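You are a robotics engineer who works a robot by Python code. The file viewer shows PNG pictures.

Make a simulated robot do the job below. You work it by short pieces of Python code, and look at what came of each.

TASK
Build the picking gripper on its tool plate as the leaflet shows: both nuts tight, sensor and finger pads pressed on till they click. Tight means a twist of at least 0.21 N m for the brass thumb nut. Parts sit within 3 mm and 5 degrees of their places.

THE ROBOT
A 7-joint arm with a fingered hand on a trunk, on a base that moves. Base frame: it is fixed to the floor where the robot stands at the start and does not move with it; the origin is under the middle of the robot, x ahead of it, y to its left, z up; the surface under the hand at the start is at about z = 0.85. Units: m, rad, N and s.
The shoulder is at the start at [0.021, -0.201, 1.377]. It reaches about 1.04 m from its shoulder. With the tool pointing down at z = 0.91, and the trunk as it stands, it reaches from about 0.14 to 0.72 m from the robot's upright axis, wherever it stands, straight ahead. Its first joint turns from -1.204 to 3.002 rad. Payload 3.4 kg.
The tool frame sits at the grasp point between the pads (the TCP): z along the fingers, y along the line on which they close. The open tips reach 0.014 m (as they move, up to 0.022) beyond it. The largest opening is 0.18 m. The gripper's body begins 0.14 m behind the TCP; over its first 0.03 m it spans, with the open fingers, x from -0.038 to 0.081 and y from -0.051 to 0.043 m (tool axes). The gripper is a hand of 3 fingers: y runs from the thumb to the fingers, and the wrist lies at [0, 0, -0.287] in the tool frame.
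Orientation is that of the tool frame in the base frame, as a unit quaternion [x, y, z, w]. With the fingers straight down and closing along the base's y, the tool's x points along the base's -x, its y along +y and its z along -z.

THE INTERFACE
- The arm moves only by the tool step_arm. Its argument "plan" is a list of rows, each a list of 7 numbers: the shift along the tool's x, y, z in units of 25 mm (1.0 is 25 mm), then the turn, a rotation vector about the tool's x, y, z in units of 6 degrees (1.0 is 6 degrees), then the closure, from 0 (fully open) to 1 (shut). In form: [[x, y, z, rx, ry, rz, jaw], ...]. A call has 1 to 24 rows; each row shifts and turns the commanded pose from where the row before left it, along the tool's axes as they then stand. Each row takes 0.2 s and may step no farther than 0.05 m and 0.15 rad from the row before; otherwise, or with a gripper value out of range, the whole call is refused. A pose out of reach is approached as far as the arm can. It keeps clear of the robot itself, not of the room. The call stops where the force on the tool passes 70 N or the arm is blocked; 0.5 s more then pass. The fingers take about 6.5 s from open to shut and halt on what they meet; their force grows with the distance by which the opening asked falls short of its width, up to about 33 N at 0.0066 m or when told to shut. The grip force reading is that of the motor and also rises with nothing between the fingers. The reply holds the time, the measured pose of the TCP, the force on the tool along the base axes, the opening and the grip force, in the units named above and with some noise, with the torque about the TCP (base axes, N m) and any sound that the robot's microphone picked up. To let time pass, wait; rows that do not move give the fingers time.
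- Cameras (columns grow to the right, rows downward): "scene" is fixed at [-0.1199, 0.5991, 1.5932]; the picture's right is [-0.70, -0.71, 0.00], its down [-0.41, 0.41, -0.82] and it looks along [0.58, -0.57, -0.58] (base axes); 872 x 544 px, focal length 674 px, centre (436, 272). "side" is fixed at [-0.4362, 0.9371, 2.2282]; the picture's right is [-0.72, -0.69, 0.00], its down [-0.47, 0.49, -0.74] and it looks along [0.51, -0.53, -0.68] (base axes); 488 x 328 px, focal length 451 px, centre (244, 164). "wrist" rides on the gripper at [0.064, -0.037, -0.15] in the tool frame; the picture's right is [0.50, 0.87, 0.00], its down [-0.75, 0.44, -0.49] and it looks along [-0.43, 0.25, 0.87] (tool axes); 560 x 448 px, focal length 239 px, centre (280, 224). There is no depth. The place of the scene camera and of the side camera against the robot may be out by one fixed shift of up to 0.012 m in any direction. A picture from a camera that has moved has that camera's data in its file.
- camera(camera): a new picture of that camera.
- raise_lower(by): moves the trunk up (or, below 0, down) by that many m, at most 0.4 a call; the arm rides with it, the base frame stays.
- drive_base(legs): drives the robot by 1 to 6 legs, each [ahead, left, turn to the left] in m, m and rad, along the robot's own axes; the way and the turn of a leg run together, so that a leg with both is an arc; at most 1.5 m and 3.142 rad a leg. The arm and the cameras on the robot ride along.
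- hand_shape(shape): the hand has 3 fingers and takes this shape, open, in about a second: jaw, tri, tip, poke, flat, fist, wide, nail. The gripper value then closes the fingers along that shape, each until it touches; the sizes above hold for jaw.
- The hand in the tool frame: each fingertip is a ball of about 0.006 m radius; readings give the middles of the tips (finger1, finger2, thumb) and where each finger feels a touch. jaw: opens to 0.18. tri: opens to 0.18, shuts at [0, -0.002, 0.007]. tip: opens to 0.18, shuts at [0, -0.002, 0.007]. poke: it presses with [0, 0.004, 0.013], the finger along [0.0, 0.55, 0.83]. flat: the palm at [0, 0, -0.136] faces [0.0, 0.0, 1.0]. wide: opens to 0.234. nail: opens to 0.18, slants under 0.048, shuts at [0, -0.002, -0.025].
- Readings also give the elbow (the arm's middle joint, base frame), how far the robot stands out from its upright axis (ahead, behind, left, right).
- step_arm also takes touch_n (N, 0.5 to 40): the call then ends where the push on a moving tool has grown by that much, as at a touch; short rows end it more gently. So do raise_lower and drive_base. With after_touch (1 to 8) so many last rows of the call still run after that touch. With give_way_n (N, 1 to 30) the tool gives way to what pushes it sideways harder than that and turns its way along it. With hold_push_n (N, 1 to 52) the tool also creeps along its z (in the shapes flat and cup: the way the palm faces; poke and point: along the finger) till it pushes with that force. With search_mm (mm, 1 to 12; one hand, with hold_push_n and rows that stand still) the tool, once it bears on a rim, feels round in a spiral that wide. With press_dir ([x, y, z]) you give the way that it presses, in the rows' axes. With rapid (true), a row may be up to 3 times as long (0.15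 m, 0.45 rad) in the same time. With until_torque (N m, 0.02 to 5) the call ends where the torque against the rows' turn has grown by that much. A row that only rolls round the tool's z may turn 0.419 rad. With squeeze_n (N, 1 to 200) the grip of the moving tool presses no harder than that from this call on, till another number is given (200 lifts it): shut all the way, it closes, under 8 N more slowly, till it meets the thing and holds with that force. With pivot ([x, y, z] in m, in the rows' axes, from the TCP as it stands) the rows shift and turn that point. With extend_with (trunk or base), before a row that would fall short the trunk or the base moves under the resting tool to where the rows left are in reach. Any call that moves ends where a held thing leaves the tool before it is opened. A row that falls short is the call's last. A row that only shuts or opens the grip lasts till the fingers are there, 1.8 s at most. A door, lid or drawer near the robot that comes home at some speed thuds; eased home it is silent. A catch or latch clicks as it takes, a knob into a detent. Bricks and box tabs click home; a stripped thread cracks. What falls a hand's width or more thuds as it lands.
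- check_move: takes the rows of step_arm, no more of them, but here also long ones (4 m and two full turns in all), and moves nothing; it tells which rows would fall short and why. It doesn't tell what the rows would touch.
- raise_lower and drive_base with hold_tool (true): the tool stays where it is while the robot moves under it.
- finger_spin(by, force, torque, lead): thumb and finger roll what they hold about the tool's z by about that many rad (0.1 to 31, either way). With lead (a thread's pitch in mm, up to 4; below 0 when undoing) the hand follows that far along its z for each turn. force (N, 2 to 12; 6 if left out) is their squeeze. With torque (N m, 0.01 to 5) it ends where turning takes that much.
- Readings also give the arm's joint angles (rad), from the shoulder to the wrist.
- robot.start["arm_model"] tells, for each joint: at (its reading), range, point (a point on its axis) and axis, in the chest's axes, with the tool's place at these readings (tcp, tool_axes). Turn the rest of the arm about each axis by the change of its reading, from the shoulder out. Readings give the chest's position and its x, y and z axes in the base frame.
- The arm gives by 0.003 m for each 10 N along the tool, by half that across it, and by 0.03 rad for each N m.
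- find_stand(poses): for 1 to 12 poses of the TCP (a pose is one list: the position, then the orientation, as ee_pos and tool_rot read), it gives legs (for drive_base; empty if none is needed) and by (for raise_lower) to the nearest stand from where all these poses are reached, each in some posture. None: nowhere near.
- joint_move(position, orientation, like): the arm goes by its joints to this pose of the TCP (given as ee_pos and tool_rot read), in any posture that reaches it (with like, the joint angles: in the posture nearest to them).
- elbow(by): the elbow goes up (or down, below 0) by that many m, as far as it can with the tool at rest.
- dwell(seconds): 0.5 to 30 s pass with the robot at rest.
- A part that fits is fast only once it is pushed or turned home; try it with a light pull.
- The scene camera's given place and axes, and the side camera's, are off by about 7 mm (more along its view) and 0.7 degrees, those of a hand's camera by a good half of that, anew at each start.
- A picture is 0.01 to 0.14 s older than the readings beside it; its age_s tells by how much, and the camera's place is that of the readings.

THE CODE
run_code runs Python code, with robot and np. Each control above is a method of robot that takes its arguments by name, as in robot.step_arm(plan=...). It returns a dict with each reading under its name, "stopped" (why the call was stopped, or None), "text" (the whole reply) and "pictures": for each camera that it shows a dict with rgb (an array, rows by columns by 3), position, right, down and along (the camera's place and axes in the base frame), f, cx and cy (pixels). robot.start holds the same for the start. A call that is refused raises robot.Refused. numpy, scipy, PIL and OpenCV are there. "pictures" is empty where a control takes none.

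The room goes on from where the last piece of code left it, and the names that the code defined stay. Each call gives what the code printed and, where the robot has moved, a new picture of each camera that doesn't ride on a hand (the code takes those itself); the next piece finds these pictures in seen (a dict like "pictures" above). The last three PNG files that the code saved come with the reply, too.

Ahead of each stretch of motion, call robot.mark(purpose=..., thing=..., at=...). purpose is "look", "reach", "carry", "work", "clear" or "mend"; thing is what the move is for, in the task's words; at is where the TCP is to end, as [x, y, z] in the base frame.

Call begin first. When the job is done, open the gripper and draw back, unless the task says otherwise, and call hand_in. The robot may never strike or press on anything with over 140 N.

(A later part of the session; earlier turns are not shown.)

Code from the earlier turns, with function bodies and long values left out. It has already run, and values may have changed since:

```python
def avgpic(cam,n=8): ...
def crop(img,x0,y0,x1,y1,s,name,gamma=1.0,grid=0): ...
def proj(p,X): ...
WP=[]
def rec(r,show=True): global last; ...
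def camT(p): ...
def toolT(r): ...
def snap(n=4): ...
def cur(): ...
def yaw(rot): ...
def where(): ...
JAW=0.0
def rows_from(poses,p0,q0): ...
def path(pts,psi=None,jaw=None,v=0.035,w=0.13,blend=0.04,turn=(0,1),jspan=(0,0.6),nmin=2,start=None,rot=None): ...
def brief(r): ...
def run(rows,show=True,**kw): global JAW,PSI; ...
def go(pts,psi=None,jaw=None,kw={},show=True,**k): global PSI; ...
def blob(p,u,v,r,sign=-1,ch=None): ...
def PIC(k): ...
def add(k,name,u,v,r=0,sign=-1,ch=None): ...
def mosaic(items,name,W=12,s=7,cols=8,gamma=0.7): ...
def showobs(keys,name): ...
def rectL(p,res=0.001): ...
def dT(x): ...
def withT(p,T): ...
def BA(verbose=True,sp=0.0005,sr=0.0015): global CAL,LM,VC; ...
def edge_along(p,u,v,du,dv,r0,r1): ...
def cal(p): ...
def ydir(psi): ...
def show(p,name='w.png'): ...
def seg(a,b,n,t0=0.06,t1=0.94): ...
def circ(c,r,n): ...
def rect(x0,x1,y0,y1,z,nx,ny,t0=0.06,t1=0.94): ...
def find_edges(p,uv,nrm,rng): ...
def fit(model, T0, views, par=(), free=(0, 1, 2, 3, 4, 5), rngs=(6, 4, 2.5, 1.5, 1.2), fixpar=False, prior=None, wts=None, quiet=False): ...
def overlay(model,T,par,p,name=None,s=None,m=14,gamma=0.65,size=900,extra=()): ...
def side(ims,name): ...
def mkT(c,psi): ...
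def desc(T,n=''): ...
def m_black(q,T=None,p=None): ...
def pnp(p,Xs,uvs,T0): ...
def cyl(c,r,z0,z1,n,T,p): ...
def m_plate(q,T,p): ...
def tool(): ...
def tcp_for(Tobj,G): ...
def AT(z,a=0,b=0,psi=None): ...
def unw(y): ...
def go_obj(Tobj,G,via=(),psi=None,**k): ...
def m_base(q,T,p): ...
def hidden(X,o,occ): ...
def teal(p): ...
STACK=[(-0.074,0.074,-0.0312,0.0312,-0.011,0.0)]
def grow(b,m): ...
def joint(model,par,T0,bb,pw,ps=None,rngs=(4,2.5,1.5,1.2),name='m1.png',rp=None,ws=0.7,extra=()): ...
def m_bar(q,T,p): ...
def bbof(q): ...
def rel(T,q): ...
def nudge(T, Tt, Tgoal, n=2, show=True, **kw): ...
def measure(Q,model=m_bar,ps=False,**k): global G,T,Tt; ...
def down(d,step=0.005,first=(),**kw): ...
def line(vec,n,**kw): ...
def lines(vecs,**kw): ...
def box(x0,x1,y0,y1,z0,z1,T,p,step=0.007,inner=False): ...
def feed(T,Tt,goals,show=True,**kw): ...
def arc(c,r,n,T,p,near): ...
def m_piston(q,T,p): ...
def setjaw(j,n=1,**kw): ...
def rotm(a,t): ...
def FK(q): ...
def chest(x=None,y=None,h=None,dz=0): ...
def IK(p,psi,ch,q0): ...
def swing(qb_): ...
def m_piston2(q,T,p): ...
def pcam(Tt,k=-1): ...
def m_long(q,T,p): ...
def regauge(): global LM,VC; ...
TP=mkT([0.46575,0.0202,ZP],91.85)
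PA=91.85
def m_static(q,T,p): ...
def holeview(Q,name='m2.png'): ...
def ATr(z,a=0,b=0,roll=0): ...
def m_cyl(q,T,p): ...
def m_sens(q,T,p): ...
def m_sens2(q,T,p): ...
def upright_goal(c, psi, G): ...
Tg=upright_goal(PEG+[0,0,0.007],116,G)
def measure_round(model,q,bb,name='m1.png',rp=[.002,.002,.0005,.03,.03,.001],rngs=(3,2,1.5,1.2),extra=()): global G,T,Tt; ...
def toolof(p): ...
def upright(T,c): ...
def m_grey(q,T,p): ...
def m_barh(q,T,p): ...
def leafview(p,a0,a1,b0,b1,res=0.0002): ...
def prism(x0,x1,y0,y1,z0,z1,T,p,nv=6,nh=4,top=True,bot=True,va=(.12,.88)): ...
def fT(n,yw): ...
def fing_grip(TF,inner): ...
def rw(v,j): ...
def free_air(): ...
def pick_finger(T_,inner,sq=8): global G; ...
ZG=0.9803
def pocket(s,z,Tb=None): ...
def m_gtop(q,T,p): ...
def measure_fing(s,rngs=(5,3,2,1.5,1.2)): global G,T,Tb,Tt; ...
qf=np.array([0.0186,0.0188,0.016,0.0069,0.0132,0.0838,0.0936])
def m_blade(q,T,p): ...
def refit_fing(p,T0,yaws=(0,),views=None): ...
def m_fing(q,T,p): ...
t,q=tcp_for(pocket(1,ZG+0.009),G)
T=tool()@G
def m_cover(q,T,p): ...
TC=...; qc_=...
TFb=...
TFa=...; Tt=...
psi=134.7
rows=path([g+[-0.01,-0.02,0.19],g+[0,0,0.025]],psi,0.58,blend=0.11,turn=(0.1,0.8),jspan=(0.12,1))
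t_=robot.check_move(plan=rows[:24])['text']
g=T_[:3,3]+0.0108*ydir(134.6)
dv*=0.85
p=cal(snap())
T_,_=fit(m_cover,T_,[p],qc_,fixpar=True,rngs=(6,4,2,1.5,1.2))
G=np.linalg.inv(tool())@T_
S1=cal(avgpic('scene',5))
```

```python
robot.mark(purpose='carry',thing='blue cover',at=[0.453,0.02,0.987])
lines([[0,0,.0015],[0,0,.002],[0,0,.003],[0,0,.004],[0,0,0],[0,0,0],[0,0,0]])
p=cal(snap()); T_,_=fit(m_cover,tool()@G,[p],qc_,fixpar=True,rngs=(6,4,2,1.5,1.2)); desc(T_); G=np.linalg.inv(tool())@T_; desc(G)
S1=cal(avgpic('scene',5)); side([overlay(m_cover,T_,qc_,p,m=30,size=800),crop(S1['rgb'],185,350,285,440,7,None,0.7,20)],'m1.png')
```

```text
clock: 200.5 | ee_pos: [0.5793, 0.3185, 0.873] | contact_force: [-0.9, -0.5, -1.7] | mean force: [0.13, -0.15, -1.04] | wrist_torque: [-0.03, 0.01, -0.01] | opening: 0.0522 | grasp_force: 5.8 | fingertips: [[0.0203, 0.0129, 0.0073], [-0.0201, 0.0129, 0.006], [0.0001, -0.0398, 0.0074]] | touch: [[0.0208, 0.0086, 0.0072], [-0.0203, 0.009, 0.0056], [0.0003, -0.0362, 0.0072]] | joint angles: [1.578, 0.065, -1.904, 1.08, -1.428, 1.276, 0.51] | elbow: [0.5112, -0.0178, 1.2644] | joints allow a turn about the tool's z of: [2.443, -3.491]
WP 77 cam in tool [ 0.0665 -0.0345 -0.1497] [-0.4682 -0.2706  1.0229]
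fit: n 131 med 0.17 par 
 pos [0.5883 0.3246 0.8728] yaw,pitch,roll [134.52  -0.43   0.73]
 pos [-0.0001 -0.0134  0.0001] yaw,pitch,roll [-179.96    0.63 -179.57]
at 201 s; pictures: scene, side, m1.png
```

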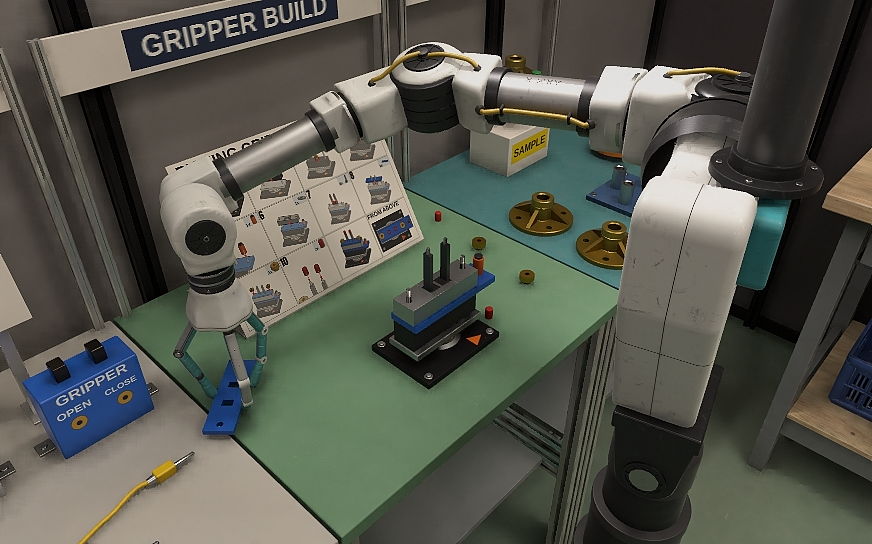

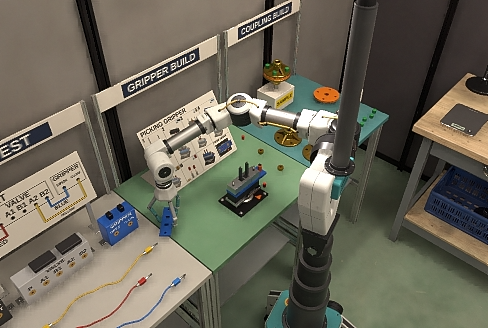

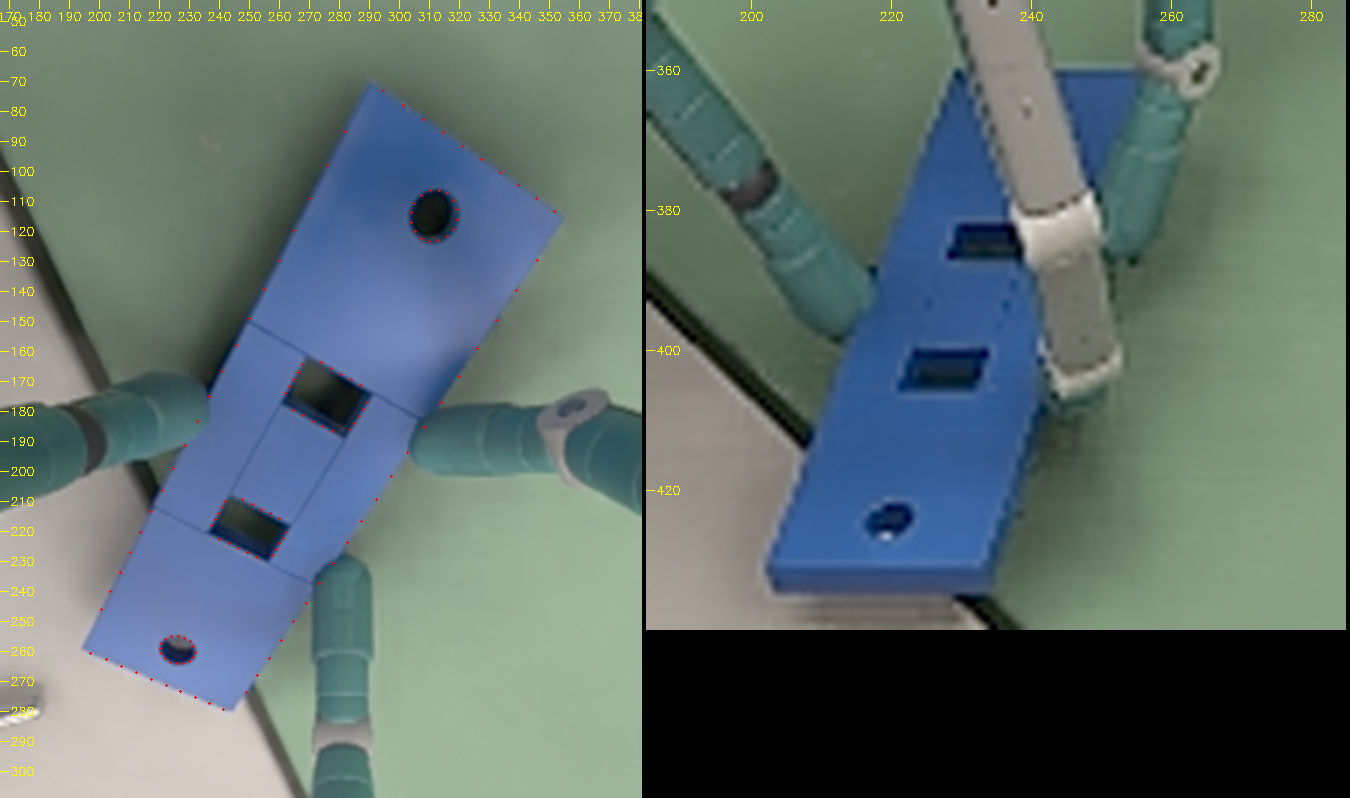

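```python
import inspect
print(cur()); print(G)
```

```text
(array([0.5788, 0.3151, 0.873 ]), Rotation.from_matrix(array([[ 0.7017, -0.7125, -0.0013],
                            [-0.7124, -0.7017, -0.0061],
                            [ 0.0034,  0.0052, -1.    ]])))
[[-0.9999 -0.0006  0.0109 -0.0001]
 [-0.0007  1.     -0.0075 -0.0134]
 [-0.0109 -0.0075 -0.9999  0.0001]
 [ 0.      0.      0.      1.    ]]
at 201 s; pictures: none, as the robot has not moved
```

```python
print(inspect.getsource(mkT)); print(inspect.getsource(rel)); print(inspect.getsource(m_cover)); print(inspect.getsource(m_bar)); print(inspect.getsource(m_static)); print(STACK); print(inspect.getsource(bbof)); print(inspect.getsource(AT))
desc(tool()@G)
Q=(-0.0722,0.0722,0.0438,0.0073,[(-0.0599,0.0045),(0.0599,0.0045),(-0.0185,0.0121,0.0162),(0.0185,0.0121,0.0162)])
Tg=mkT(AT(1.085,0,0),PA); t,q=tcp_for(Tg,G); print(t,yaw(q),q.as_matrix())
show(cal(avgpic('scene',3)))
```

```text
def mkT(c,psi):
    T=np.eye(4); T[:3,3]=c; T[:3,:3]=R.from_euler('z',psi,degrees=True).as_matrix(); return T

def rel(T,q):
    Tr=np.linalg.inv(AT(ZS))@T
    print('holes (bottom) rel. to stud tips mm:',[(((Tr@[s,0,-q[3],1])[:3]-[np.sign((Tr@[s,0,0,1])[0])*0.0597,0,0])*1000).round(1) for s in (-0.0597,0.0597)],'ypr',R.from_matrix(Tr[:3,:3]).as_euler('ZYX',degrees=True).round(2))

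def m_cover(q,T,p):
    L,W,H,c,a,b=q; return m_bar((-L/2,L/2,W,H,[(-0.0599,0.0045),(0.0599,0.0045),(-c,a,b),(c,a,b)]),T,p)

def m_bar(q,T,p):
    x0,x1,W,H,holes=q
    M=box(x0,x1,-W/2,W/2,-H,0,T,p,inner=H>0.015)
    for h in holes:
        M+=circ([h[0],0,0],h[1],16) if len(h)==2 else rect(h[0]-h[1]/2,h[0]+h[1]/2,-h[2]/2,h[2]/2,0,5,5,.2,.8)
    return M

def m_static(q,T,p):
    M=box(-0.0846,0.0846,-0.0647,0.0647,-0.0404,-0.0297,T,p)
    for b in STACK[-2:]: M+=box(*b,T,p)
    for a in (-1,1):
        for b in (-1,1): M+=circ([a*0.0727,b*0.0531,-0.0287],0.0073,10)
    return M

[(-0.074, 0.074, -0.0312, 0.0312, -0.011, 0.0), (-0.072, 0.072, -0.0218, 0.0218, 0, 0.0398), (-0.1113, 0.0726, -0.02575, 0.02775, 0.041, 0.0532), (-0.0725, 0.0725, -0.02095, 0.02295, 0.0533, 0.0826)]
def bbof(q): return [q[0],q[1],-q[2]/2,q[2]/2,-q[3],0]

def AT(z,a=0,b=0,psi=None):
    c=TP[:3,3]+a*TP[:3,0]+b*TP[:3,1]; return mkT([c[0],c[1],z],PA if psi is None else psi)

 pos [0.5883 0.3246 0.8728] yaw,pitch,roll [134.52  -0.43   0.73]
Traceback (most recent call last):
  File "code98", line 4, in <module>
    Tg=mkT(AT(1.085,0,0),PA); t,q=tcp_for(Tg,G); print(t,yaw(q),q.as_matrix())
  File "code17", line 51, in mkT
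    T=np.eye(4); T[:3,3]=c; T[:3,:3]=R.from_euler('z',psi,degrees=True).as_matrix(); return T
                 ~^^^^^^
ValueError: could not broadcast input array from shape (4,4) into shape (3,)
at 201 s; pictures: none, as the robot has not moved
```

```python
Tg=AT(1.074,0.0003,0.0007); t,q=tcp_for(Tg,G); print(t,yaw(q))
robot.mark(purpose='carry',thing='blue cover',at=[float(t[0]),float(t[1]),0.987])
r=go([[0.575,0.305,1.085],[t[0]+0.012,t[1]+0.03,1.085],t],psi=yaw(q),rot=q,v=0.022,blend=[0.1,0.02],turn=(0.15,0.8))
print(r['text'])
measure(Q,ps=True)
```

```text
[0.4517 0.02   1.074 ] 91.88639966725366
clock: 206.5 | ee_pos: [0.4501, 0.0198, 1.0725] | contact_force: [1.1, 0.5, -0.8] | wrist_torque: [0.02, 0.0, 0.02] | opening: 0.0522 | grasp_force: 5.8 | fingertips: [[0.0221, 0.013, 0.0069], [-0.0201, 0.0133, 0.0064], [0.0001, -0.0398, 0.0074]] | touch: [[0.0222, 0.0084, 0.0078], [-0.0192, 0.0087, 0.0069], [0.0005, -0.0364, 0.0066]] | joint angles: [2.04, 0.878, -1.85, 2.159, -1.311, 1.491, 1.482] | elbow: [0.4581, -0.327, 1.388] | joints allow a turn about the tool's z of: [1.571, -4.538]
TCP [0.4502 0.0203 1.0725] yaw 92.23 z axis [ 0.0113 -0.0099 -0.9999]
clock: 206.5
ee_pos: [0.4501, 0.0198, 1.0725]
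tool_rot: [0.721, -0.693, 0.007, -0.002]
contact_force: [1.1, 0.5, -0.8]
wrist_torque: [0.02, 0.0, 0.02]
opening: 0.0522
grasp_force: 5.8
shape: jaw
fingertips: [[0.0221, 0.013, 0.0069], [-0.0201, 0.0133, 0.0064], [0.0001, -0.0398, 0.0074]]
touch: [[0.0222, 0.0084, 0.0078], [-0.0192, 0.0087, 0.0069], [0.0005, -0.0364, 0.0066]]
joint angles: [2.04, 0.878, -1.85, 2.159, -1.311, 1.491, 1.482]
elbow: [0.4581, -0.327, 1.388]
joints allow a turn about the tool's z of: [1.571, -4.538]
trunk travel left (down, up): [-0.385, 0.157]
robot x, y, heading: [0.0614, 0.0525, 0.291]
stands out: [0.471, 0.285, 0.265, 0.559]
chest position: [0.0713, 0.0505, 1.278]
chest axes: [[0.9582, 0.2852, -0.0227], [-0.2852, 0.9585, 0.0045], [0.023, 0.0022, 0.9997]]
WP 78 cam in tool [ 0.0631 -0.0374 -0.1501] [-0.4656 -0.2655  1.0247]
edges [66, 125, 101] tool corr [-0.0005  0.0009 -0.0006 -0.     -0.0014  0.0003]
holes (bottom) rel. to stud tips mm: [array([ 1.1,  1.8, 63.6]), array([ 1.1,  3.7, 62.6])] ypr [ 0.88  0.44 -0.55]
at 206 s; pictures: scene, side, m1.png
```

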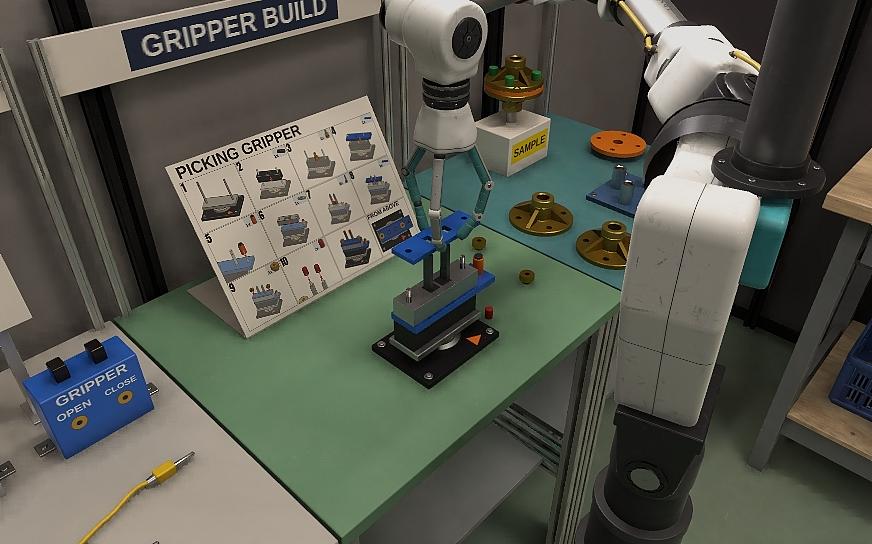

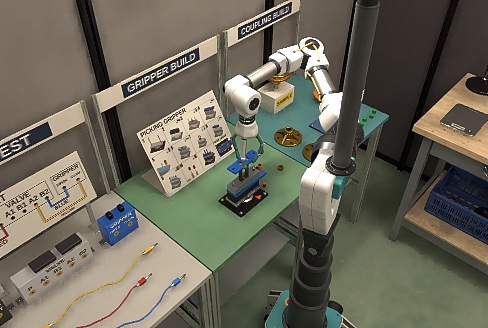

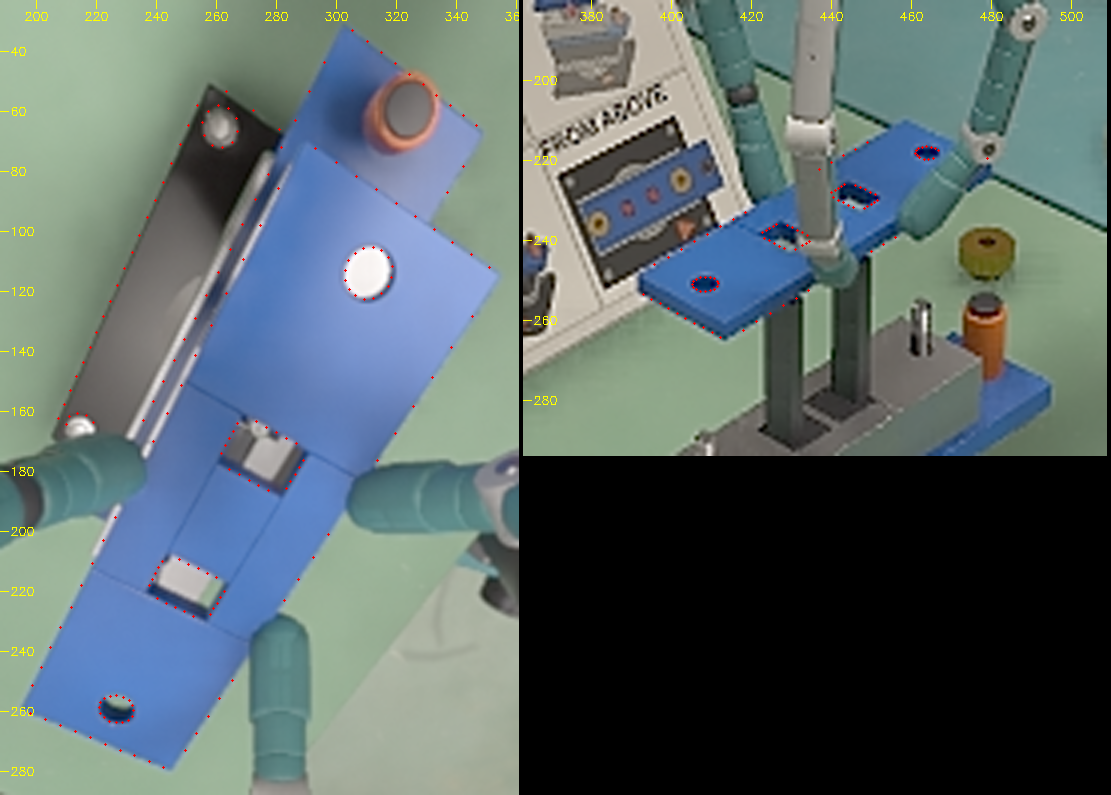

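```python
goals=[AT(z,0.0003,0.0010) for z in (1.070,1.065,1.060,1.0565)]
r=feed(T,Tt,goals,touch_n=2.5)
measure(Q,ps=True,extra=[(TFa@[0.0058,0,0.0936,1])[:3],(TFb@[0.0058,0,0.0936,1])[:3]])
p=pcam(Tt); crop(p['rgb'],225,145,305,240,11,'m2.png',0.9,10)
```

```text
clock: 207.8 | ee_pos: [0.4526, 0.0204, 1.0579] | contact_force: [-0.4, -0.1, -2.3] | wrist_torque: [0.0, -0.01, -0.01] | opening: 0.0522 | grasp_force: 5.4 | fingertips: [[0.0221, 0.013, 0.0069], [-0.0201, 0.0133, 0.0064], [0.0001, -0.0398, 0.0074]] | touch: [[0.0221, 0.0077, 0.0073], [-0.0203, 0.0091, 0.0071], [0.0002, -0.0358, 0.0068]] | joint angles: [2.011, 0.887, -1.862, 2.157, -1.337, 1.47, 1.489] | elbow: [0.4588, -0.3276, 1.3769] | joints allow a turn about the tool's z of: [1.571, -4.538]
WP 79 cam in tool [ 0.0646 -0.0361 -0.1502] [-0.4674 -0.2705  1.0223]
edges [65, 124, 107] tool corr [-0.0003 -0.0004 -0.0001  0.0004  0.0012  0.0002]
holes (bottom) rel. to stud tips mm: [array([ 0.6,  0.4, 48.4]), array([ 0.6,  0.1, 48. ])] ypr [-0.14  0.2  -0.04]
at 208 s; pictures: scene, side, m1.png, m2.png
```

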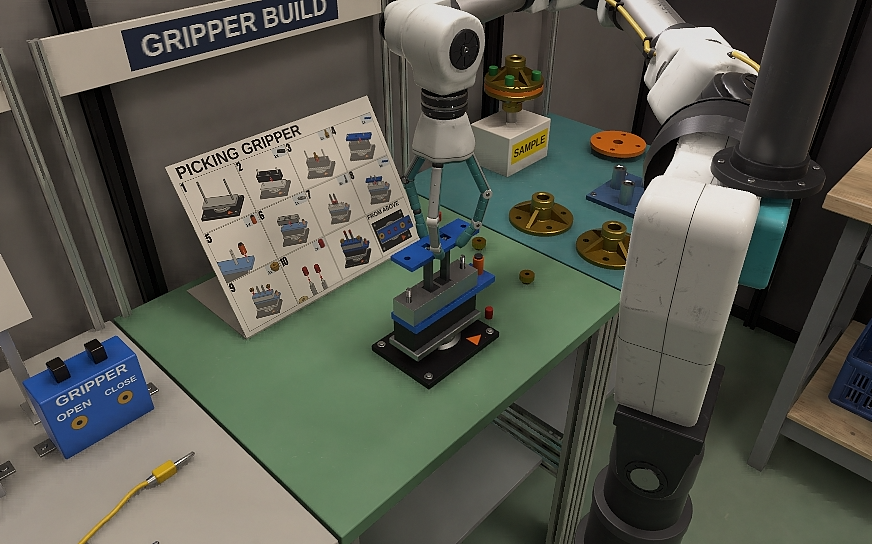

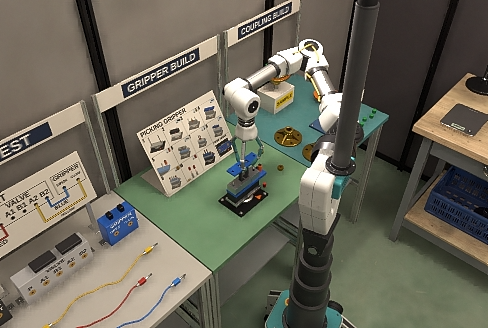

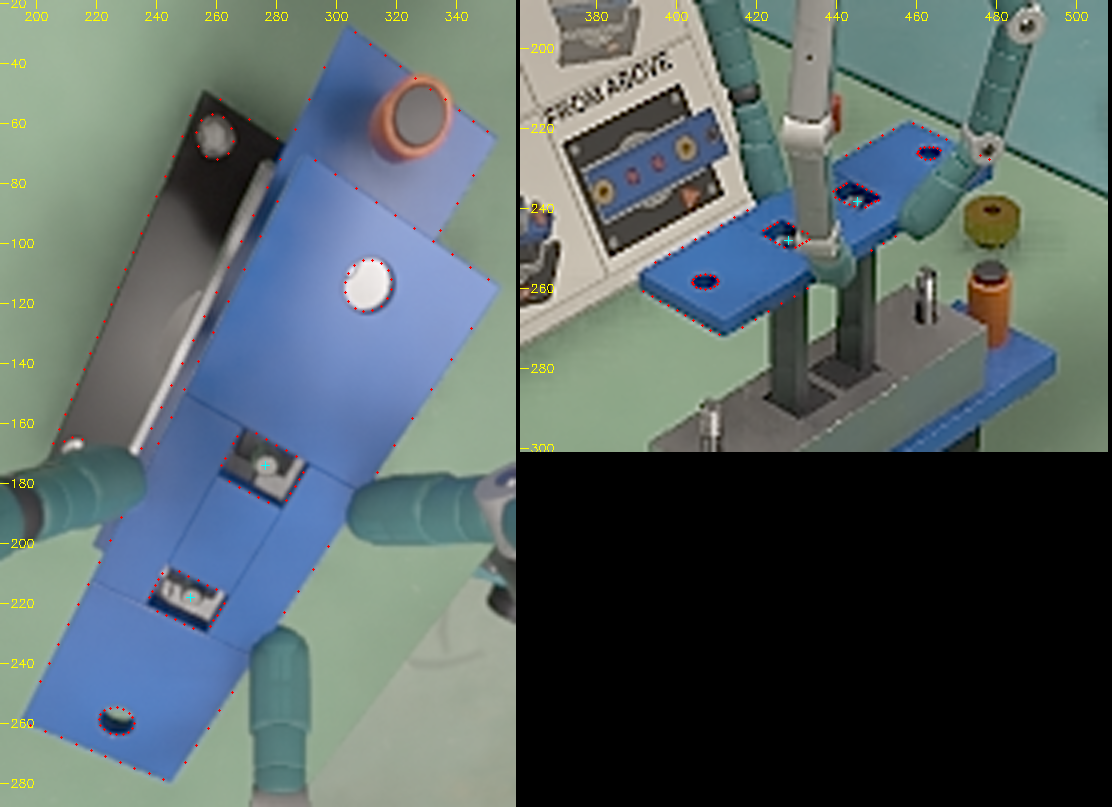

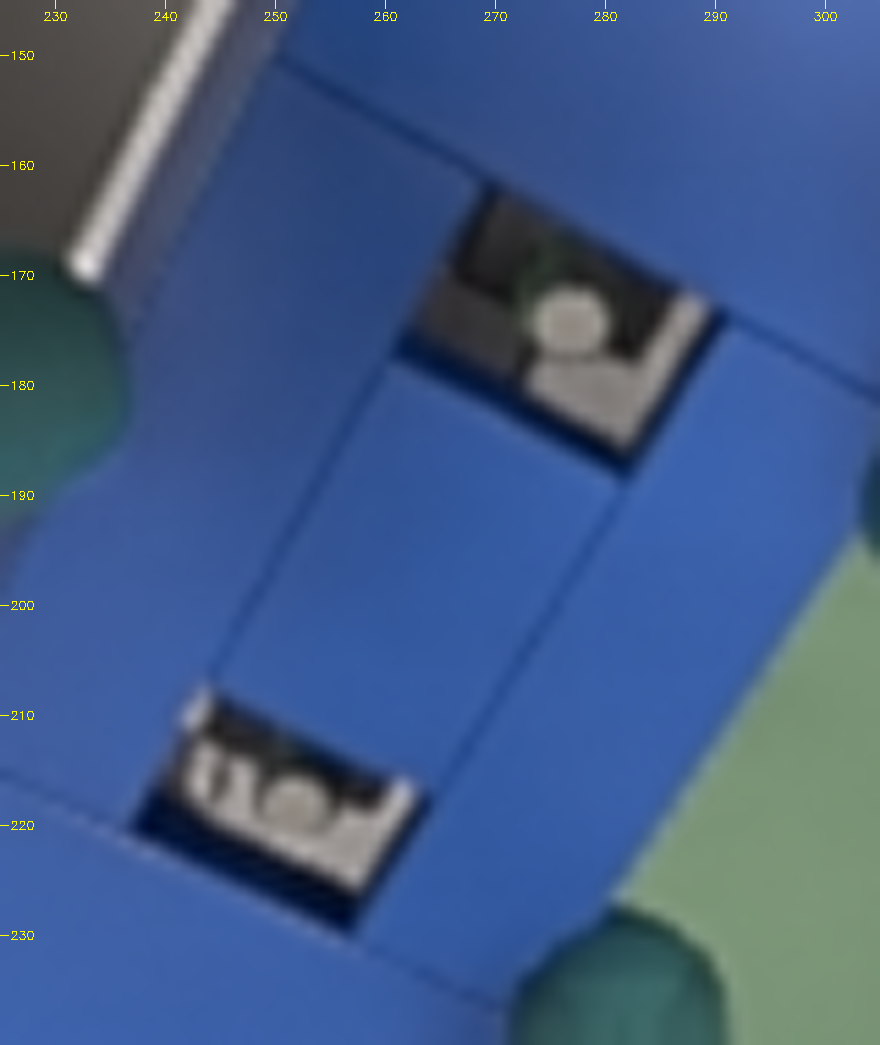

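```python
d=-0.0004*TP[:3,0]+0.0002*TP[:3,1]
r=lines([d/2+[0,0,-0.003]]*2+[[0,0,-0.003]]*2+[[0,0,-0.005]]*6+[[0,0,-0.004]],touch_n=2.5)
measure(Q,ps=True); holeview(Q)
```

```text
clock: 210.4 | ee_pos: [0.4537, 0.0209, 1.0118] | contact_force: [0.1, -0.9, -1.2] | wrist_torque: [-0.04, 0.05, 0.01] | opening: 0.0522 | grasp_force: 5.6 | fingertips: [[0.0221, 0.013, 0.0069], [-0.0201, 0.0133, 0.0064], [0.0001, -0.0398, 0.0074]] | touch: [[0.0215, 0.008, 0.0073], [-0.0202, 0.0089, 0.007], [0.0004, -0.0351, 0.0064]] | joint angles: [1.93, 0.883, -1.899, 2.171, -1.435, 1.408, 1.511] | elbow: [0.4674, -0.3265, 1.3552] | joints allow a turn about the tool's z of: [1.571, -4.363]
WP 80 cam in tool [ 0.0651 -0.0366 -0.1498] [-0.4654 -0.2703  1.0225]
edges [56, 110, 106] tool corr [-0.0002  0.0011 -0.0008 -0.0003 -0.      0.0004]
holes (bottom) rel. to stud tips mm: [array([0.2, 0.2, 3.1]), array([ 0.2, -0.3,  2.1])] ypr [-0.25  0.48 -0.2 ]
at 210 s; pictures: scene, side, m1.png, m2.png
```

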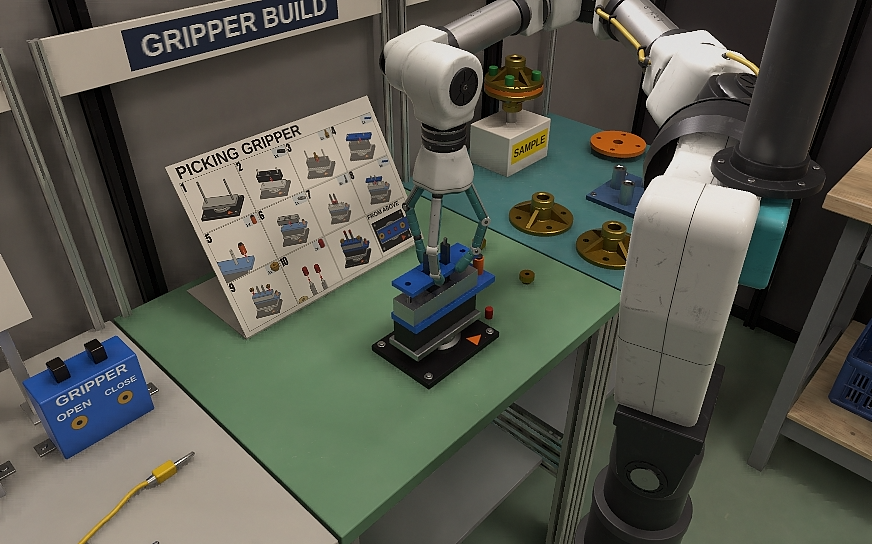

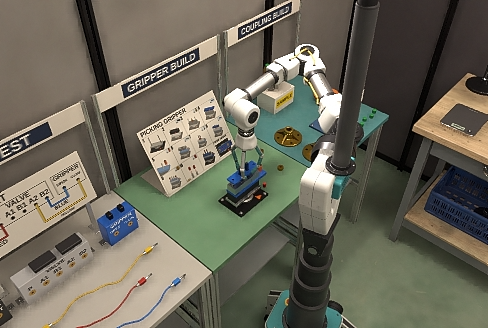

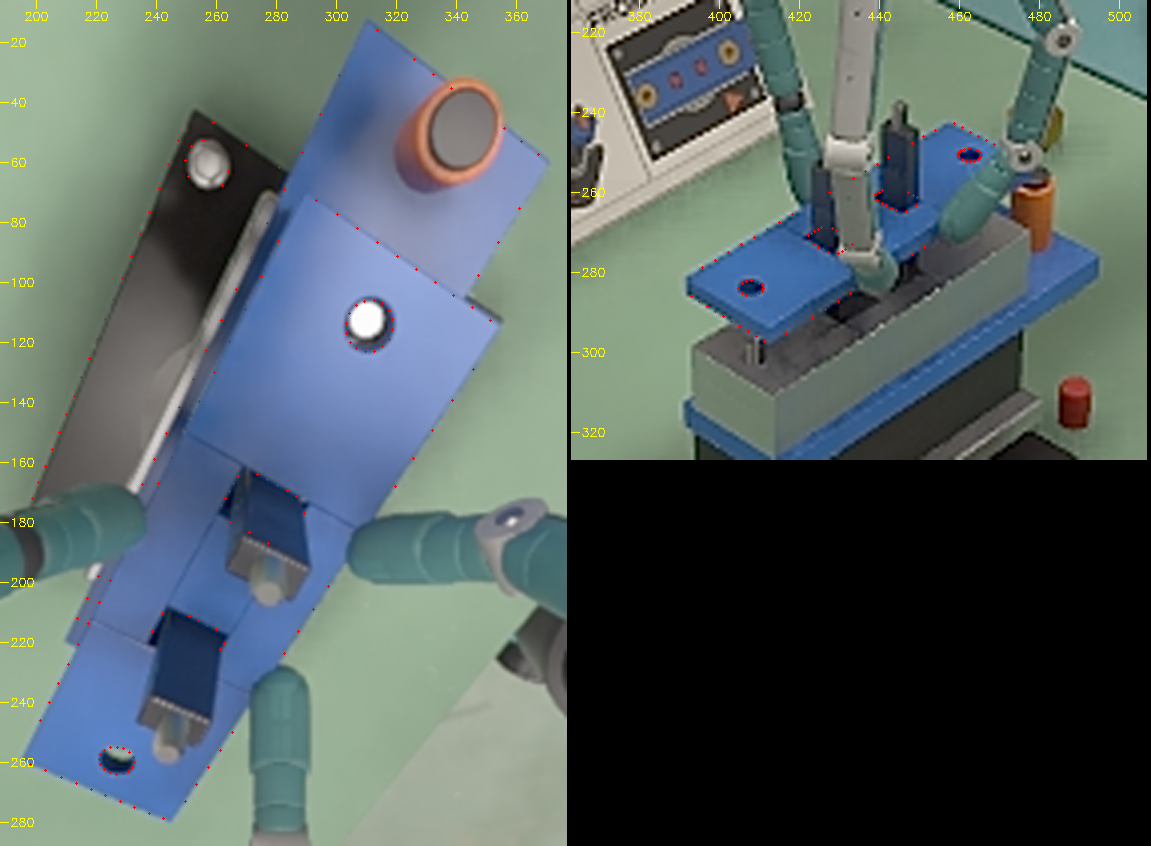

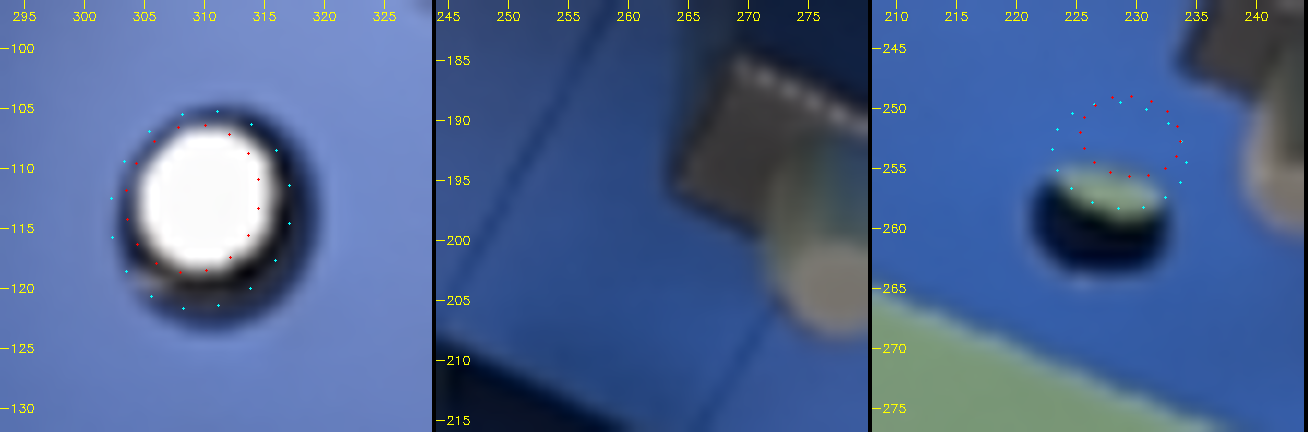

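```python
d=-0.0004*TP[:3,0]+0.0006*TP[:3,1]
r=lines([d+[0,0,-0.001]]+[[0,0,-0.002]]*2+[[0,0,-0.003]]*3+[[0,0,-0.0015]]*2+[[0,0,-0.002]]*4,touch_n=2.5)
measure(Q,ps=True); holeview(Q); desc(T); print(G)
```

```text
clock: 212.8 | ee_pos: [0.4528, 0.021, 0.9953] | contact_force: [-0.8, -0.3, -1.4] | wrist_torque: [-0.03, 0.01, 0.01] | opening: 0.0522 | grasp_force: 6.2 | fingertips: [[0.0221, 0.013, 0.0069], [-0.0189, 0.013, 0.0068], [0.0001, -0.0398, 0.0074]] | touch: [[0.0227, 0.0076, 0.0073], [-0.0189, 0.009, 0.0065], [-0.0002, -0.0362, 0.0065]] | joint angles: [1.911, 0.88, -1.923, 2.175, -1.468, 1.381, 1.518] | elbow: [0.4741, -0.3253, 1.3533] | joints allow a turn about the tool's z of: [1.571, -4.363] | stopped in row 10: the force on the tool changed by as much as was asked; the commanded pose now lies on the row's line, as far along as the tool got
WP 81 cam in tool [ 0.0661 -0.0368 -0.1506] [-0.4669 -0.2699  1.0237]
edges [74, 106, 104] tool corr [-0.0007  0.0009 -0.0004  0.0011  0.0003 -0.0004]
holes (bottom) rel. to stud tips mm: [array([ -0.2,   0.4, -13. ]), array([ -0.2,   0.6, -13.7])] ypr [0.12 0.34 0.2 ]
 pos [0.4653 0.0201 0.9966] yaw,pitch,roll [91.97  0.34  0.2 ]
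[[-0.9999  0.0149 -0.0012  0.    ]
 [ 0.0149  0.9999 -0.0065 -0.0136]
 [ 0.0011 -0.0065 -1.     -0.0001]
 [ 0.      0.      0.      1.    ]]
at 213 s; pictures: scene, side, m1.png, m2.png
```

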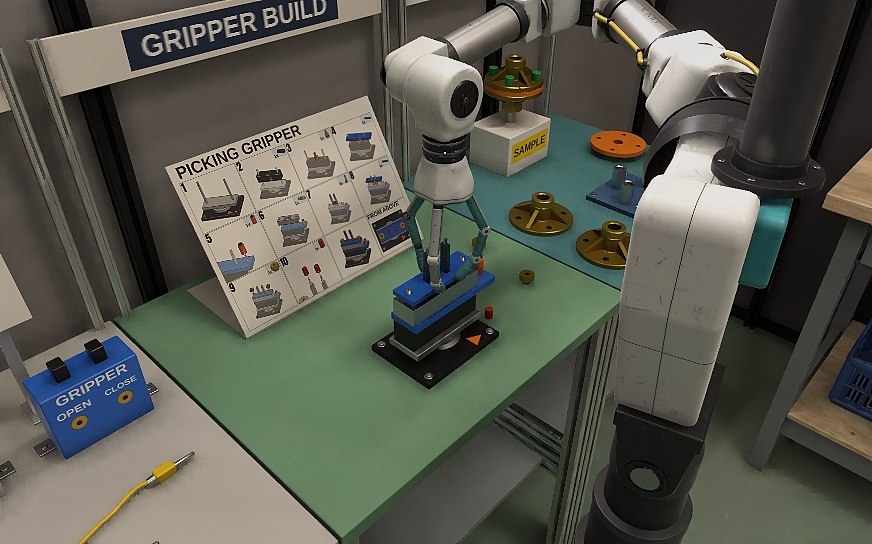

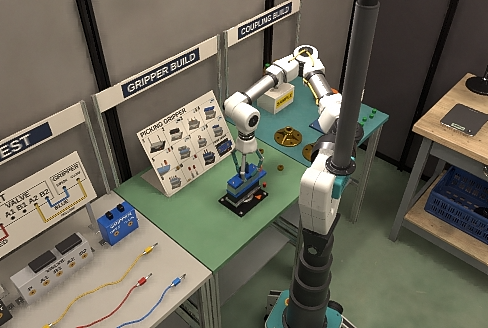

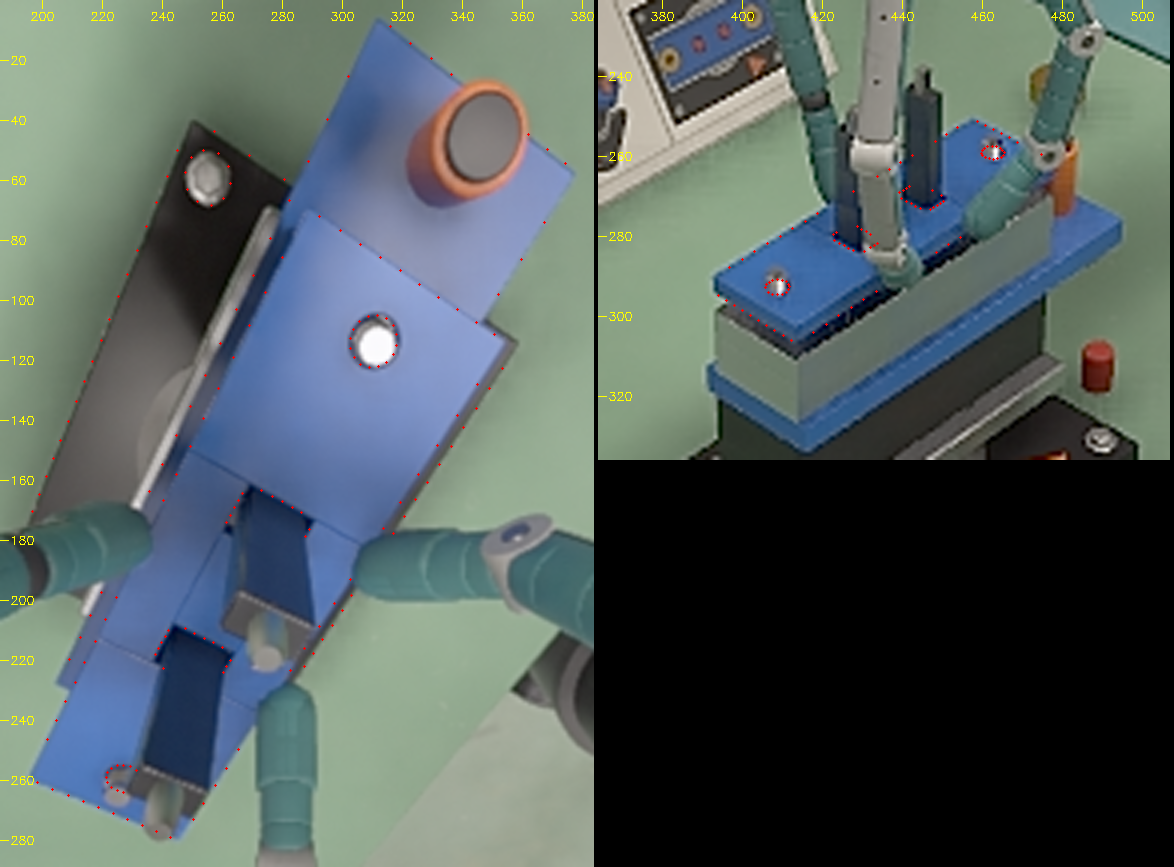

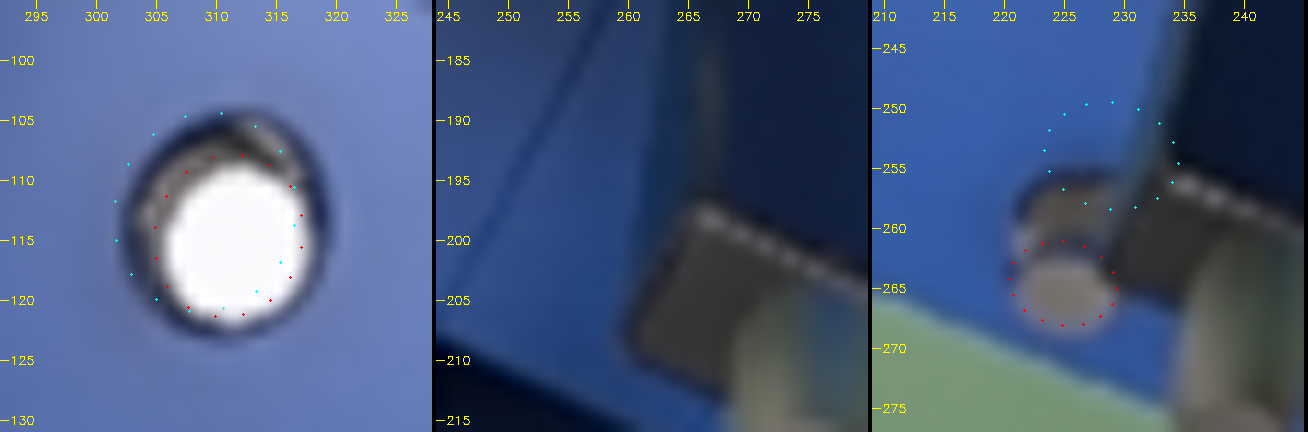

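```python
d=0.0004*TP[:3,0]
r=lines([d+[0,0,-0.0003]]+[[0,0,-0.001]]*2+[[0,0,-0.002]]*3+[[0,0,-0.0012]],touch_n=3)
measure(Q,ps=True); holeview(Q); desc(T); print(G)
```

```text
clock: 214.8 | ee_pos: [0.4528, 0.02, 0.9868] | contact_force: [-0.5, 0.4, 1.3] | wrist_torque: [-0.02, 0.01, 0.0] | opening: 0.0522 | grasp_force: 6.3 | fingertips: [[0.0221, 0.013, 0.0069], [-0.0189, 0.013, 0.0068], [0.0001, -0.0398, 0.0074]] | touch: [[0.0217, 0.0077, 0.0066], [-0.0194, 0.0089, 0.0075], [-0.0004, -0.0358, 0.0071]] | joint angles: [1.895, 0.874, -1.929, 2.175, -1.487, 1.37, 1.525] | elbow: [0.4731, -0.3221, 1.3482] | joints allow a turn about the tool's z of: [1.396, -4.363]
WP 82 cam in tool [ 0.065  -0.0367 -0.1505] [-0.4681 -0.269   1.022 ]
edges [94, 102, 106] tool corr [-0.001   0.0007 -0.0003  0.001   0.0001  0.0021]
holes (bottom) rel. to stud tips mm: [array([  0.2,   0.7, -21.5]), array([  0.2,   0.7, -21.5])] ypr [-0.04  0.02 -0.26]
 pos [0.465  0.0204 0.9884] yaw,pitch,roll [91.81  0.02 -0.26]
[[-0.9999  0.0127  0.0042  0.    ]
 [ 0.0127  0.9999  0.0025 -0.0136]
 [-0.0042  0.0025 -1.     -0.0006]
 [ 0.      0.      0.      1.    ]]
at 215 s; pictures: scene, side, m1.png, m2.png
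```

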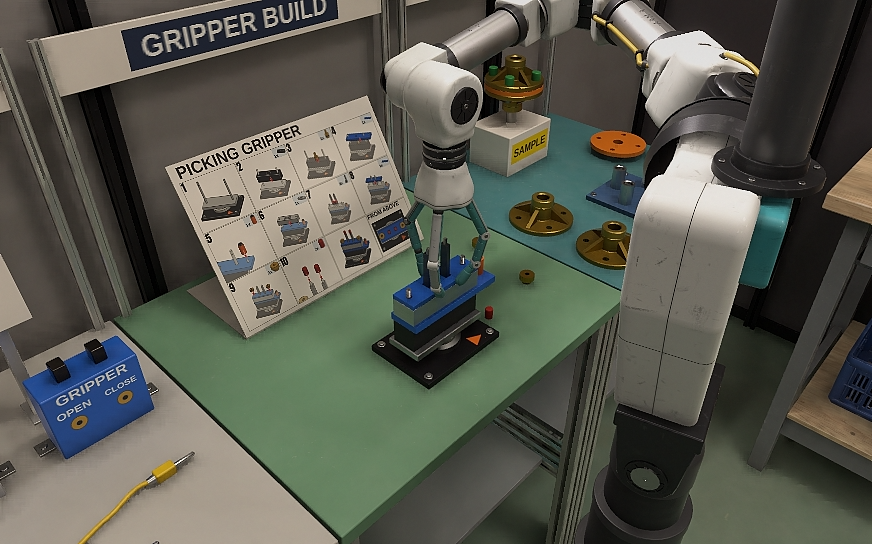

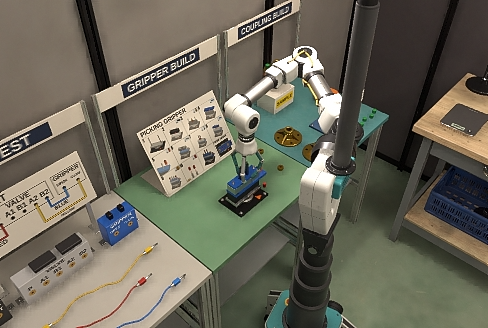

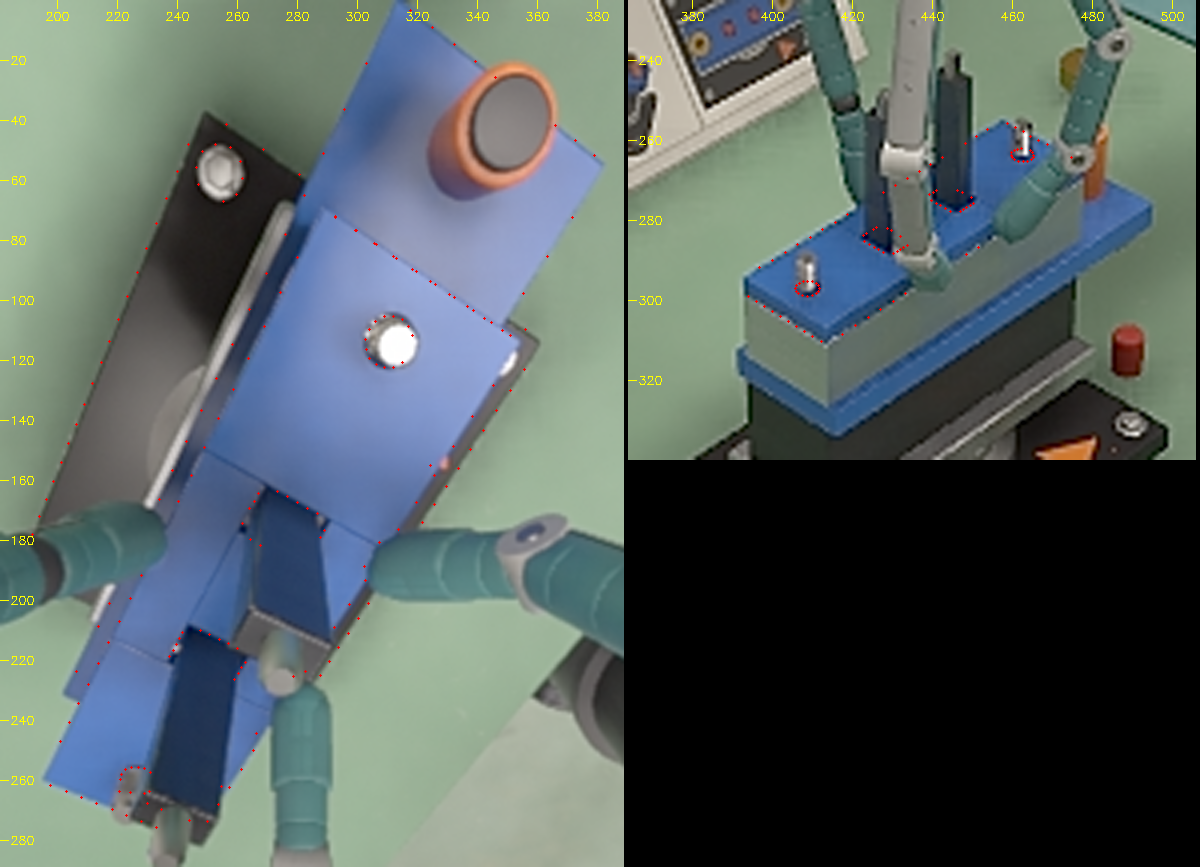

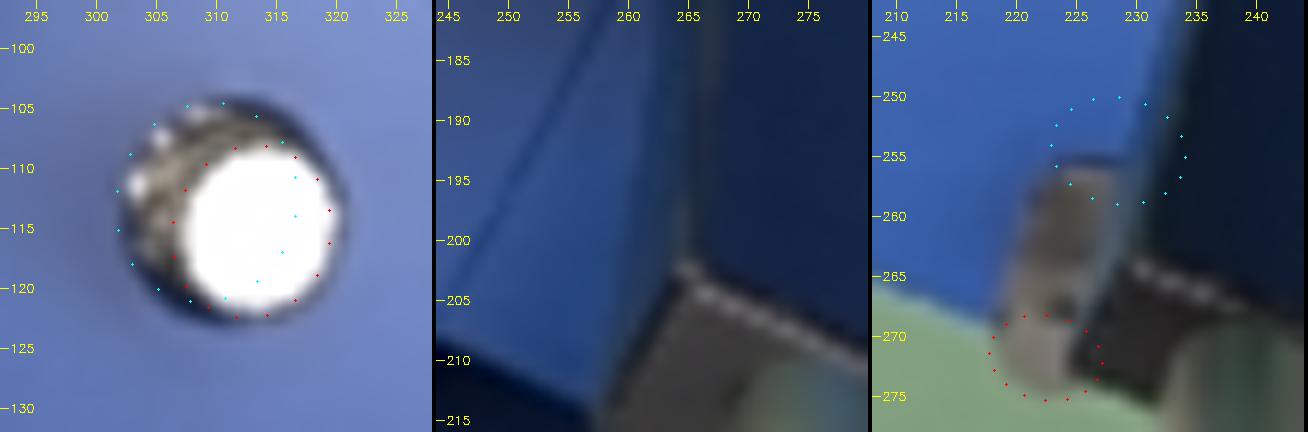

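```python
TCV=T.copy()
print(VC.keys()); print({k:LM[k] for k in ('n1','n2','pad2')})
ims=[]
for key in ('n1','n2'):
    row=[]
    for nm,p in [('S',VC['S']),('2',VC[2]),('3',VC[3]),('4',VC[4]),('40',cal(WP[40])),('66',cal(WP[66]))]:
        u,v=proj(p,LM[key]).astype(int)
        H,W=p['rgb'].shape[:2]
        if 15<u<W-15 and 15<v<H-15: row.append(crop(p['rgb'],u-15,v-15,u+15,v+15,8,None,0.7,10)); print(key,nm,u,v)
    side(row,key+'.png')
p=VC['S']; crop(p['rgb'],235,205,425,335,6,'lf.png',0.9,20)
```

```text
dict_keys(['S', 'D', 0, 2, 3, 4, 5, 6, 8, 9, 17, 18, 19, 20, 26, 27, 28])
{'n1': array([ 0.6093, -0.2409,  0.8754]), 'n2': array([ 0.4711, -0.2205,  0.8749]), 'pad2': array([ 0.4507, -0.0929,  0.8711])}
n1 S 479 240
n1 2 301 229
n1 3 239 142
n1 40 371 163
n1 66 163 151
n2 S 527 274
n2 2 367 189
n2 3 340 125
n2 40 441 265
n2 66 276 223
at 215 s; pictures: n1.png, n2.png, lf.png
```

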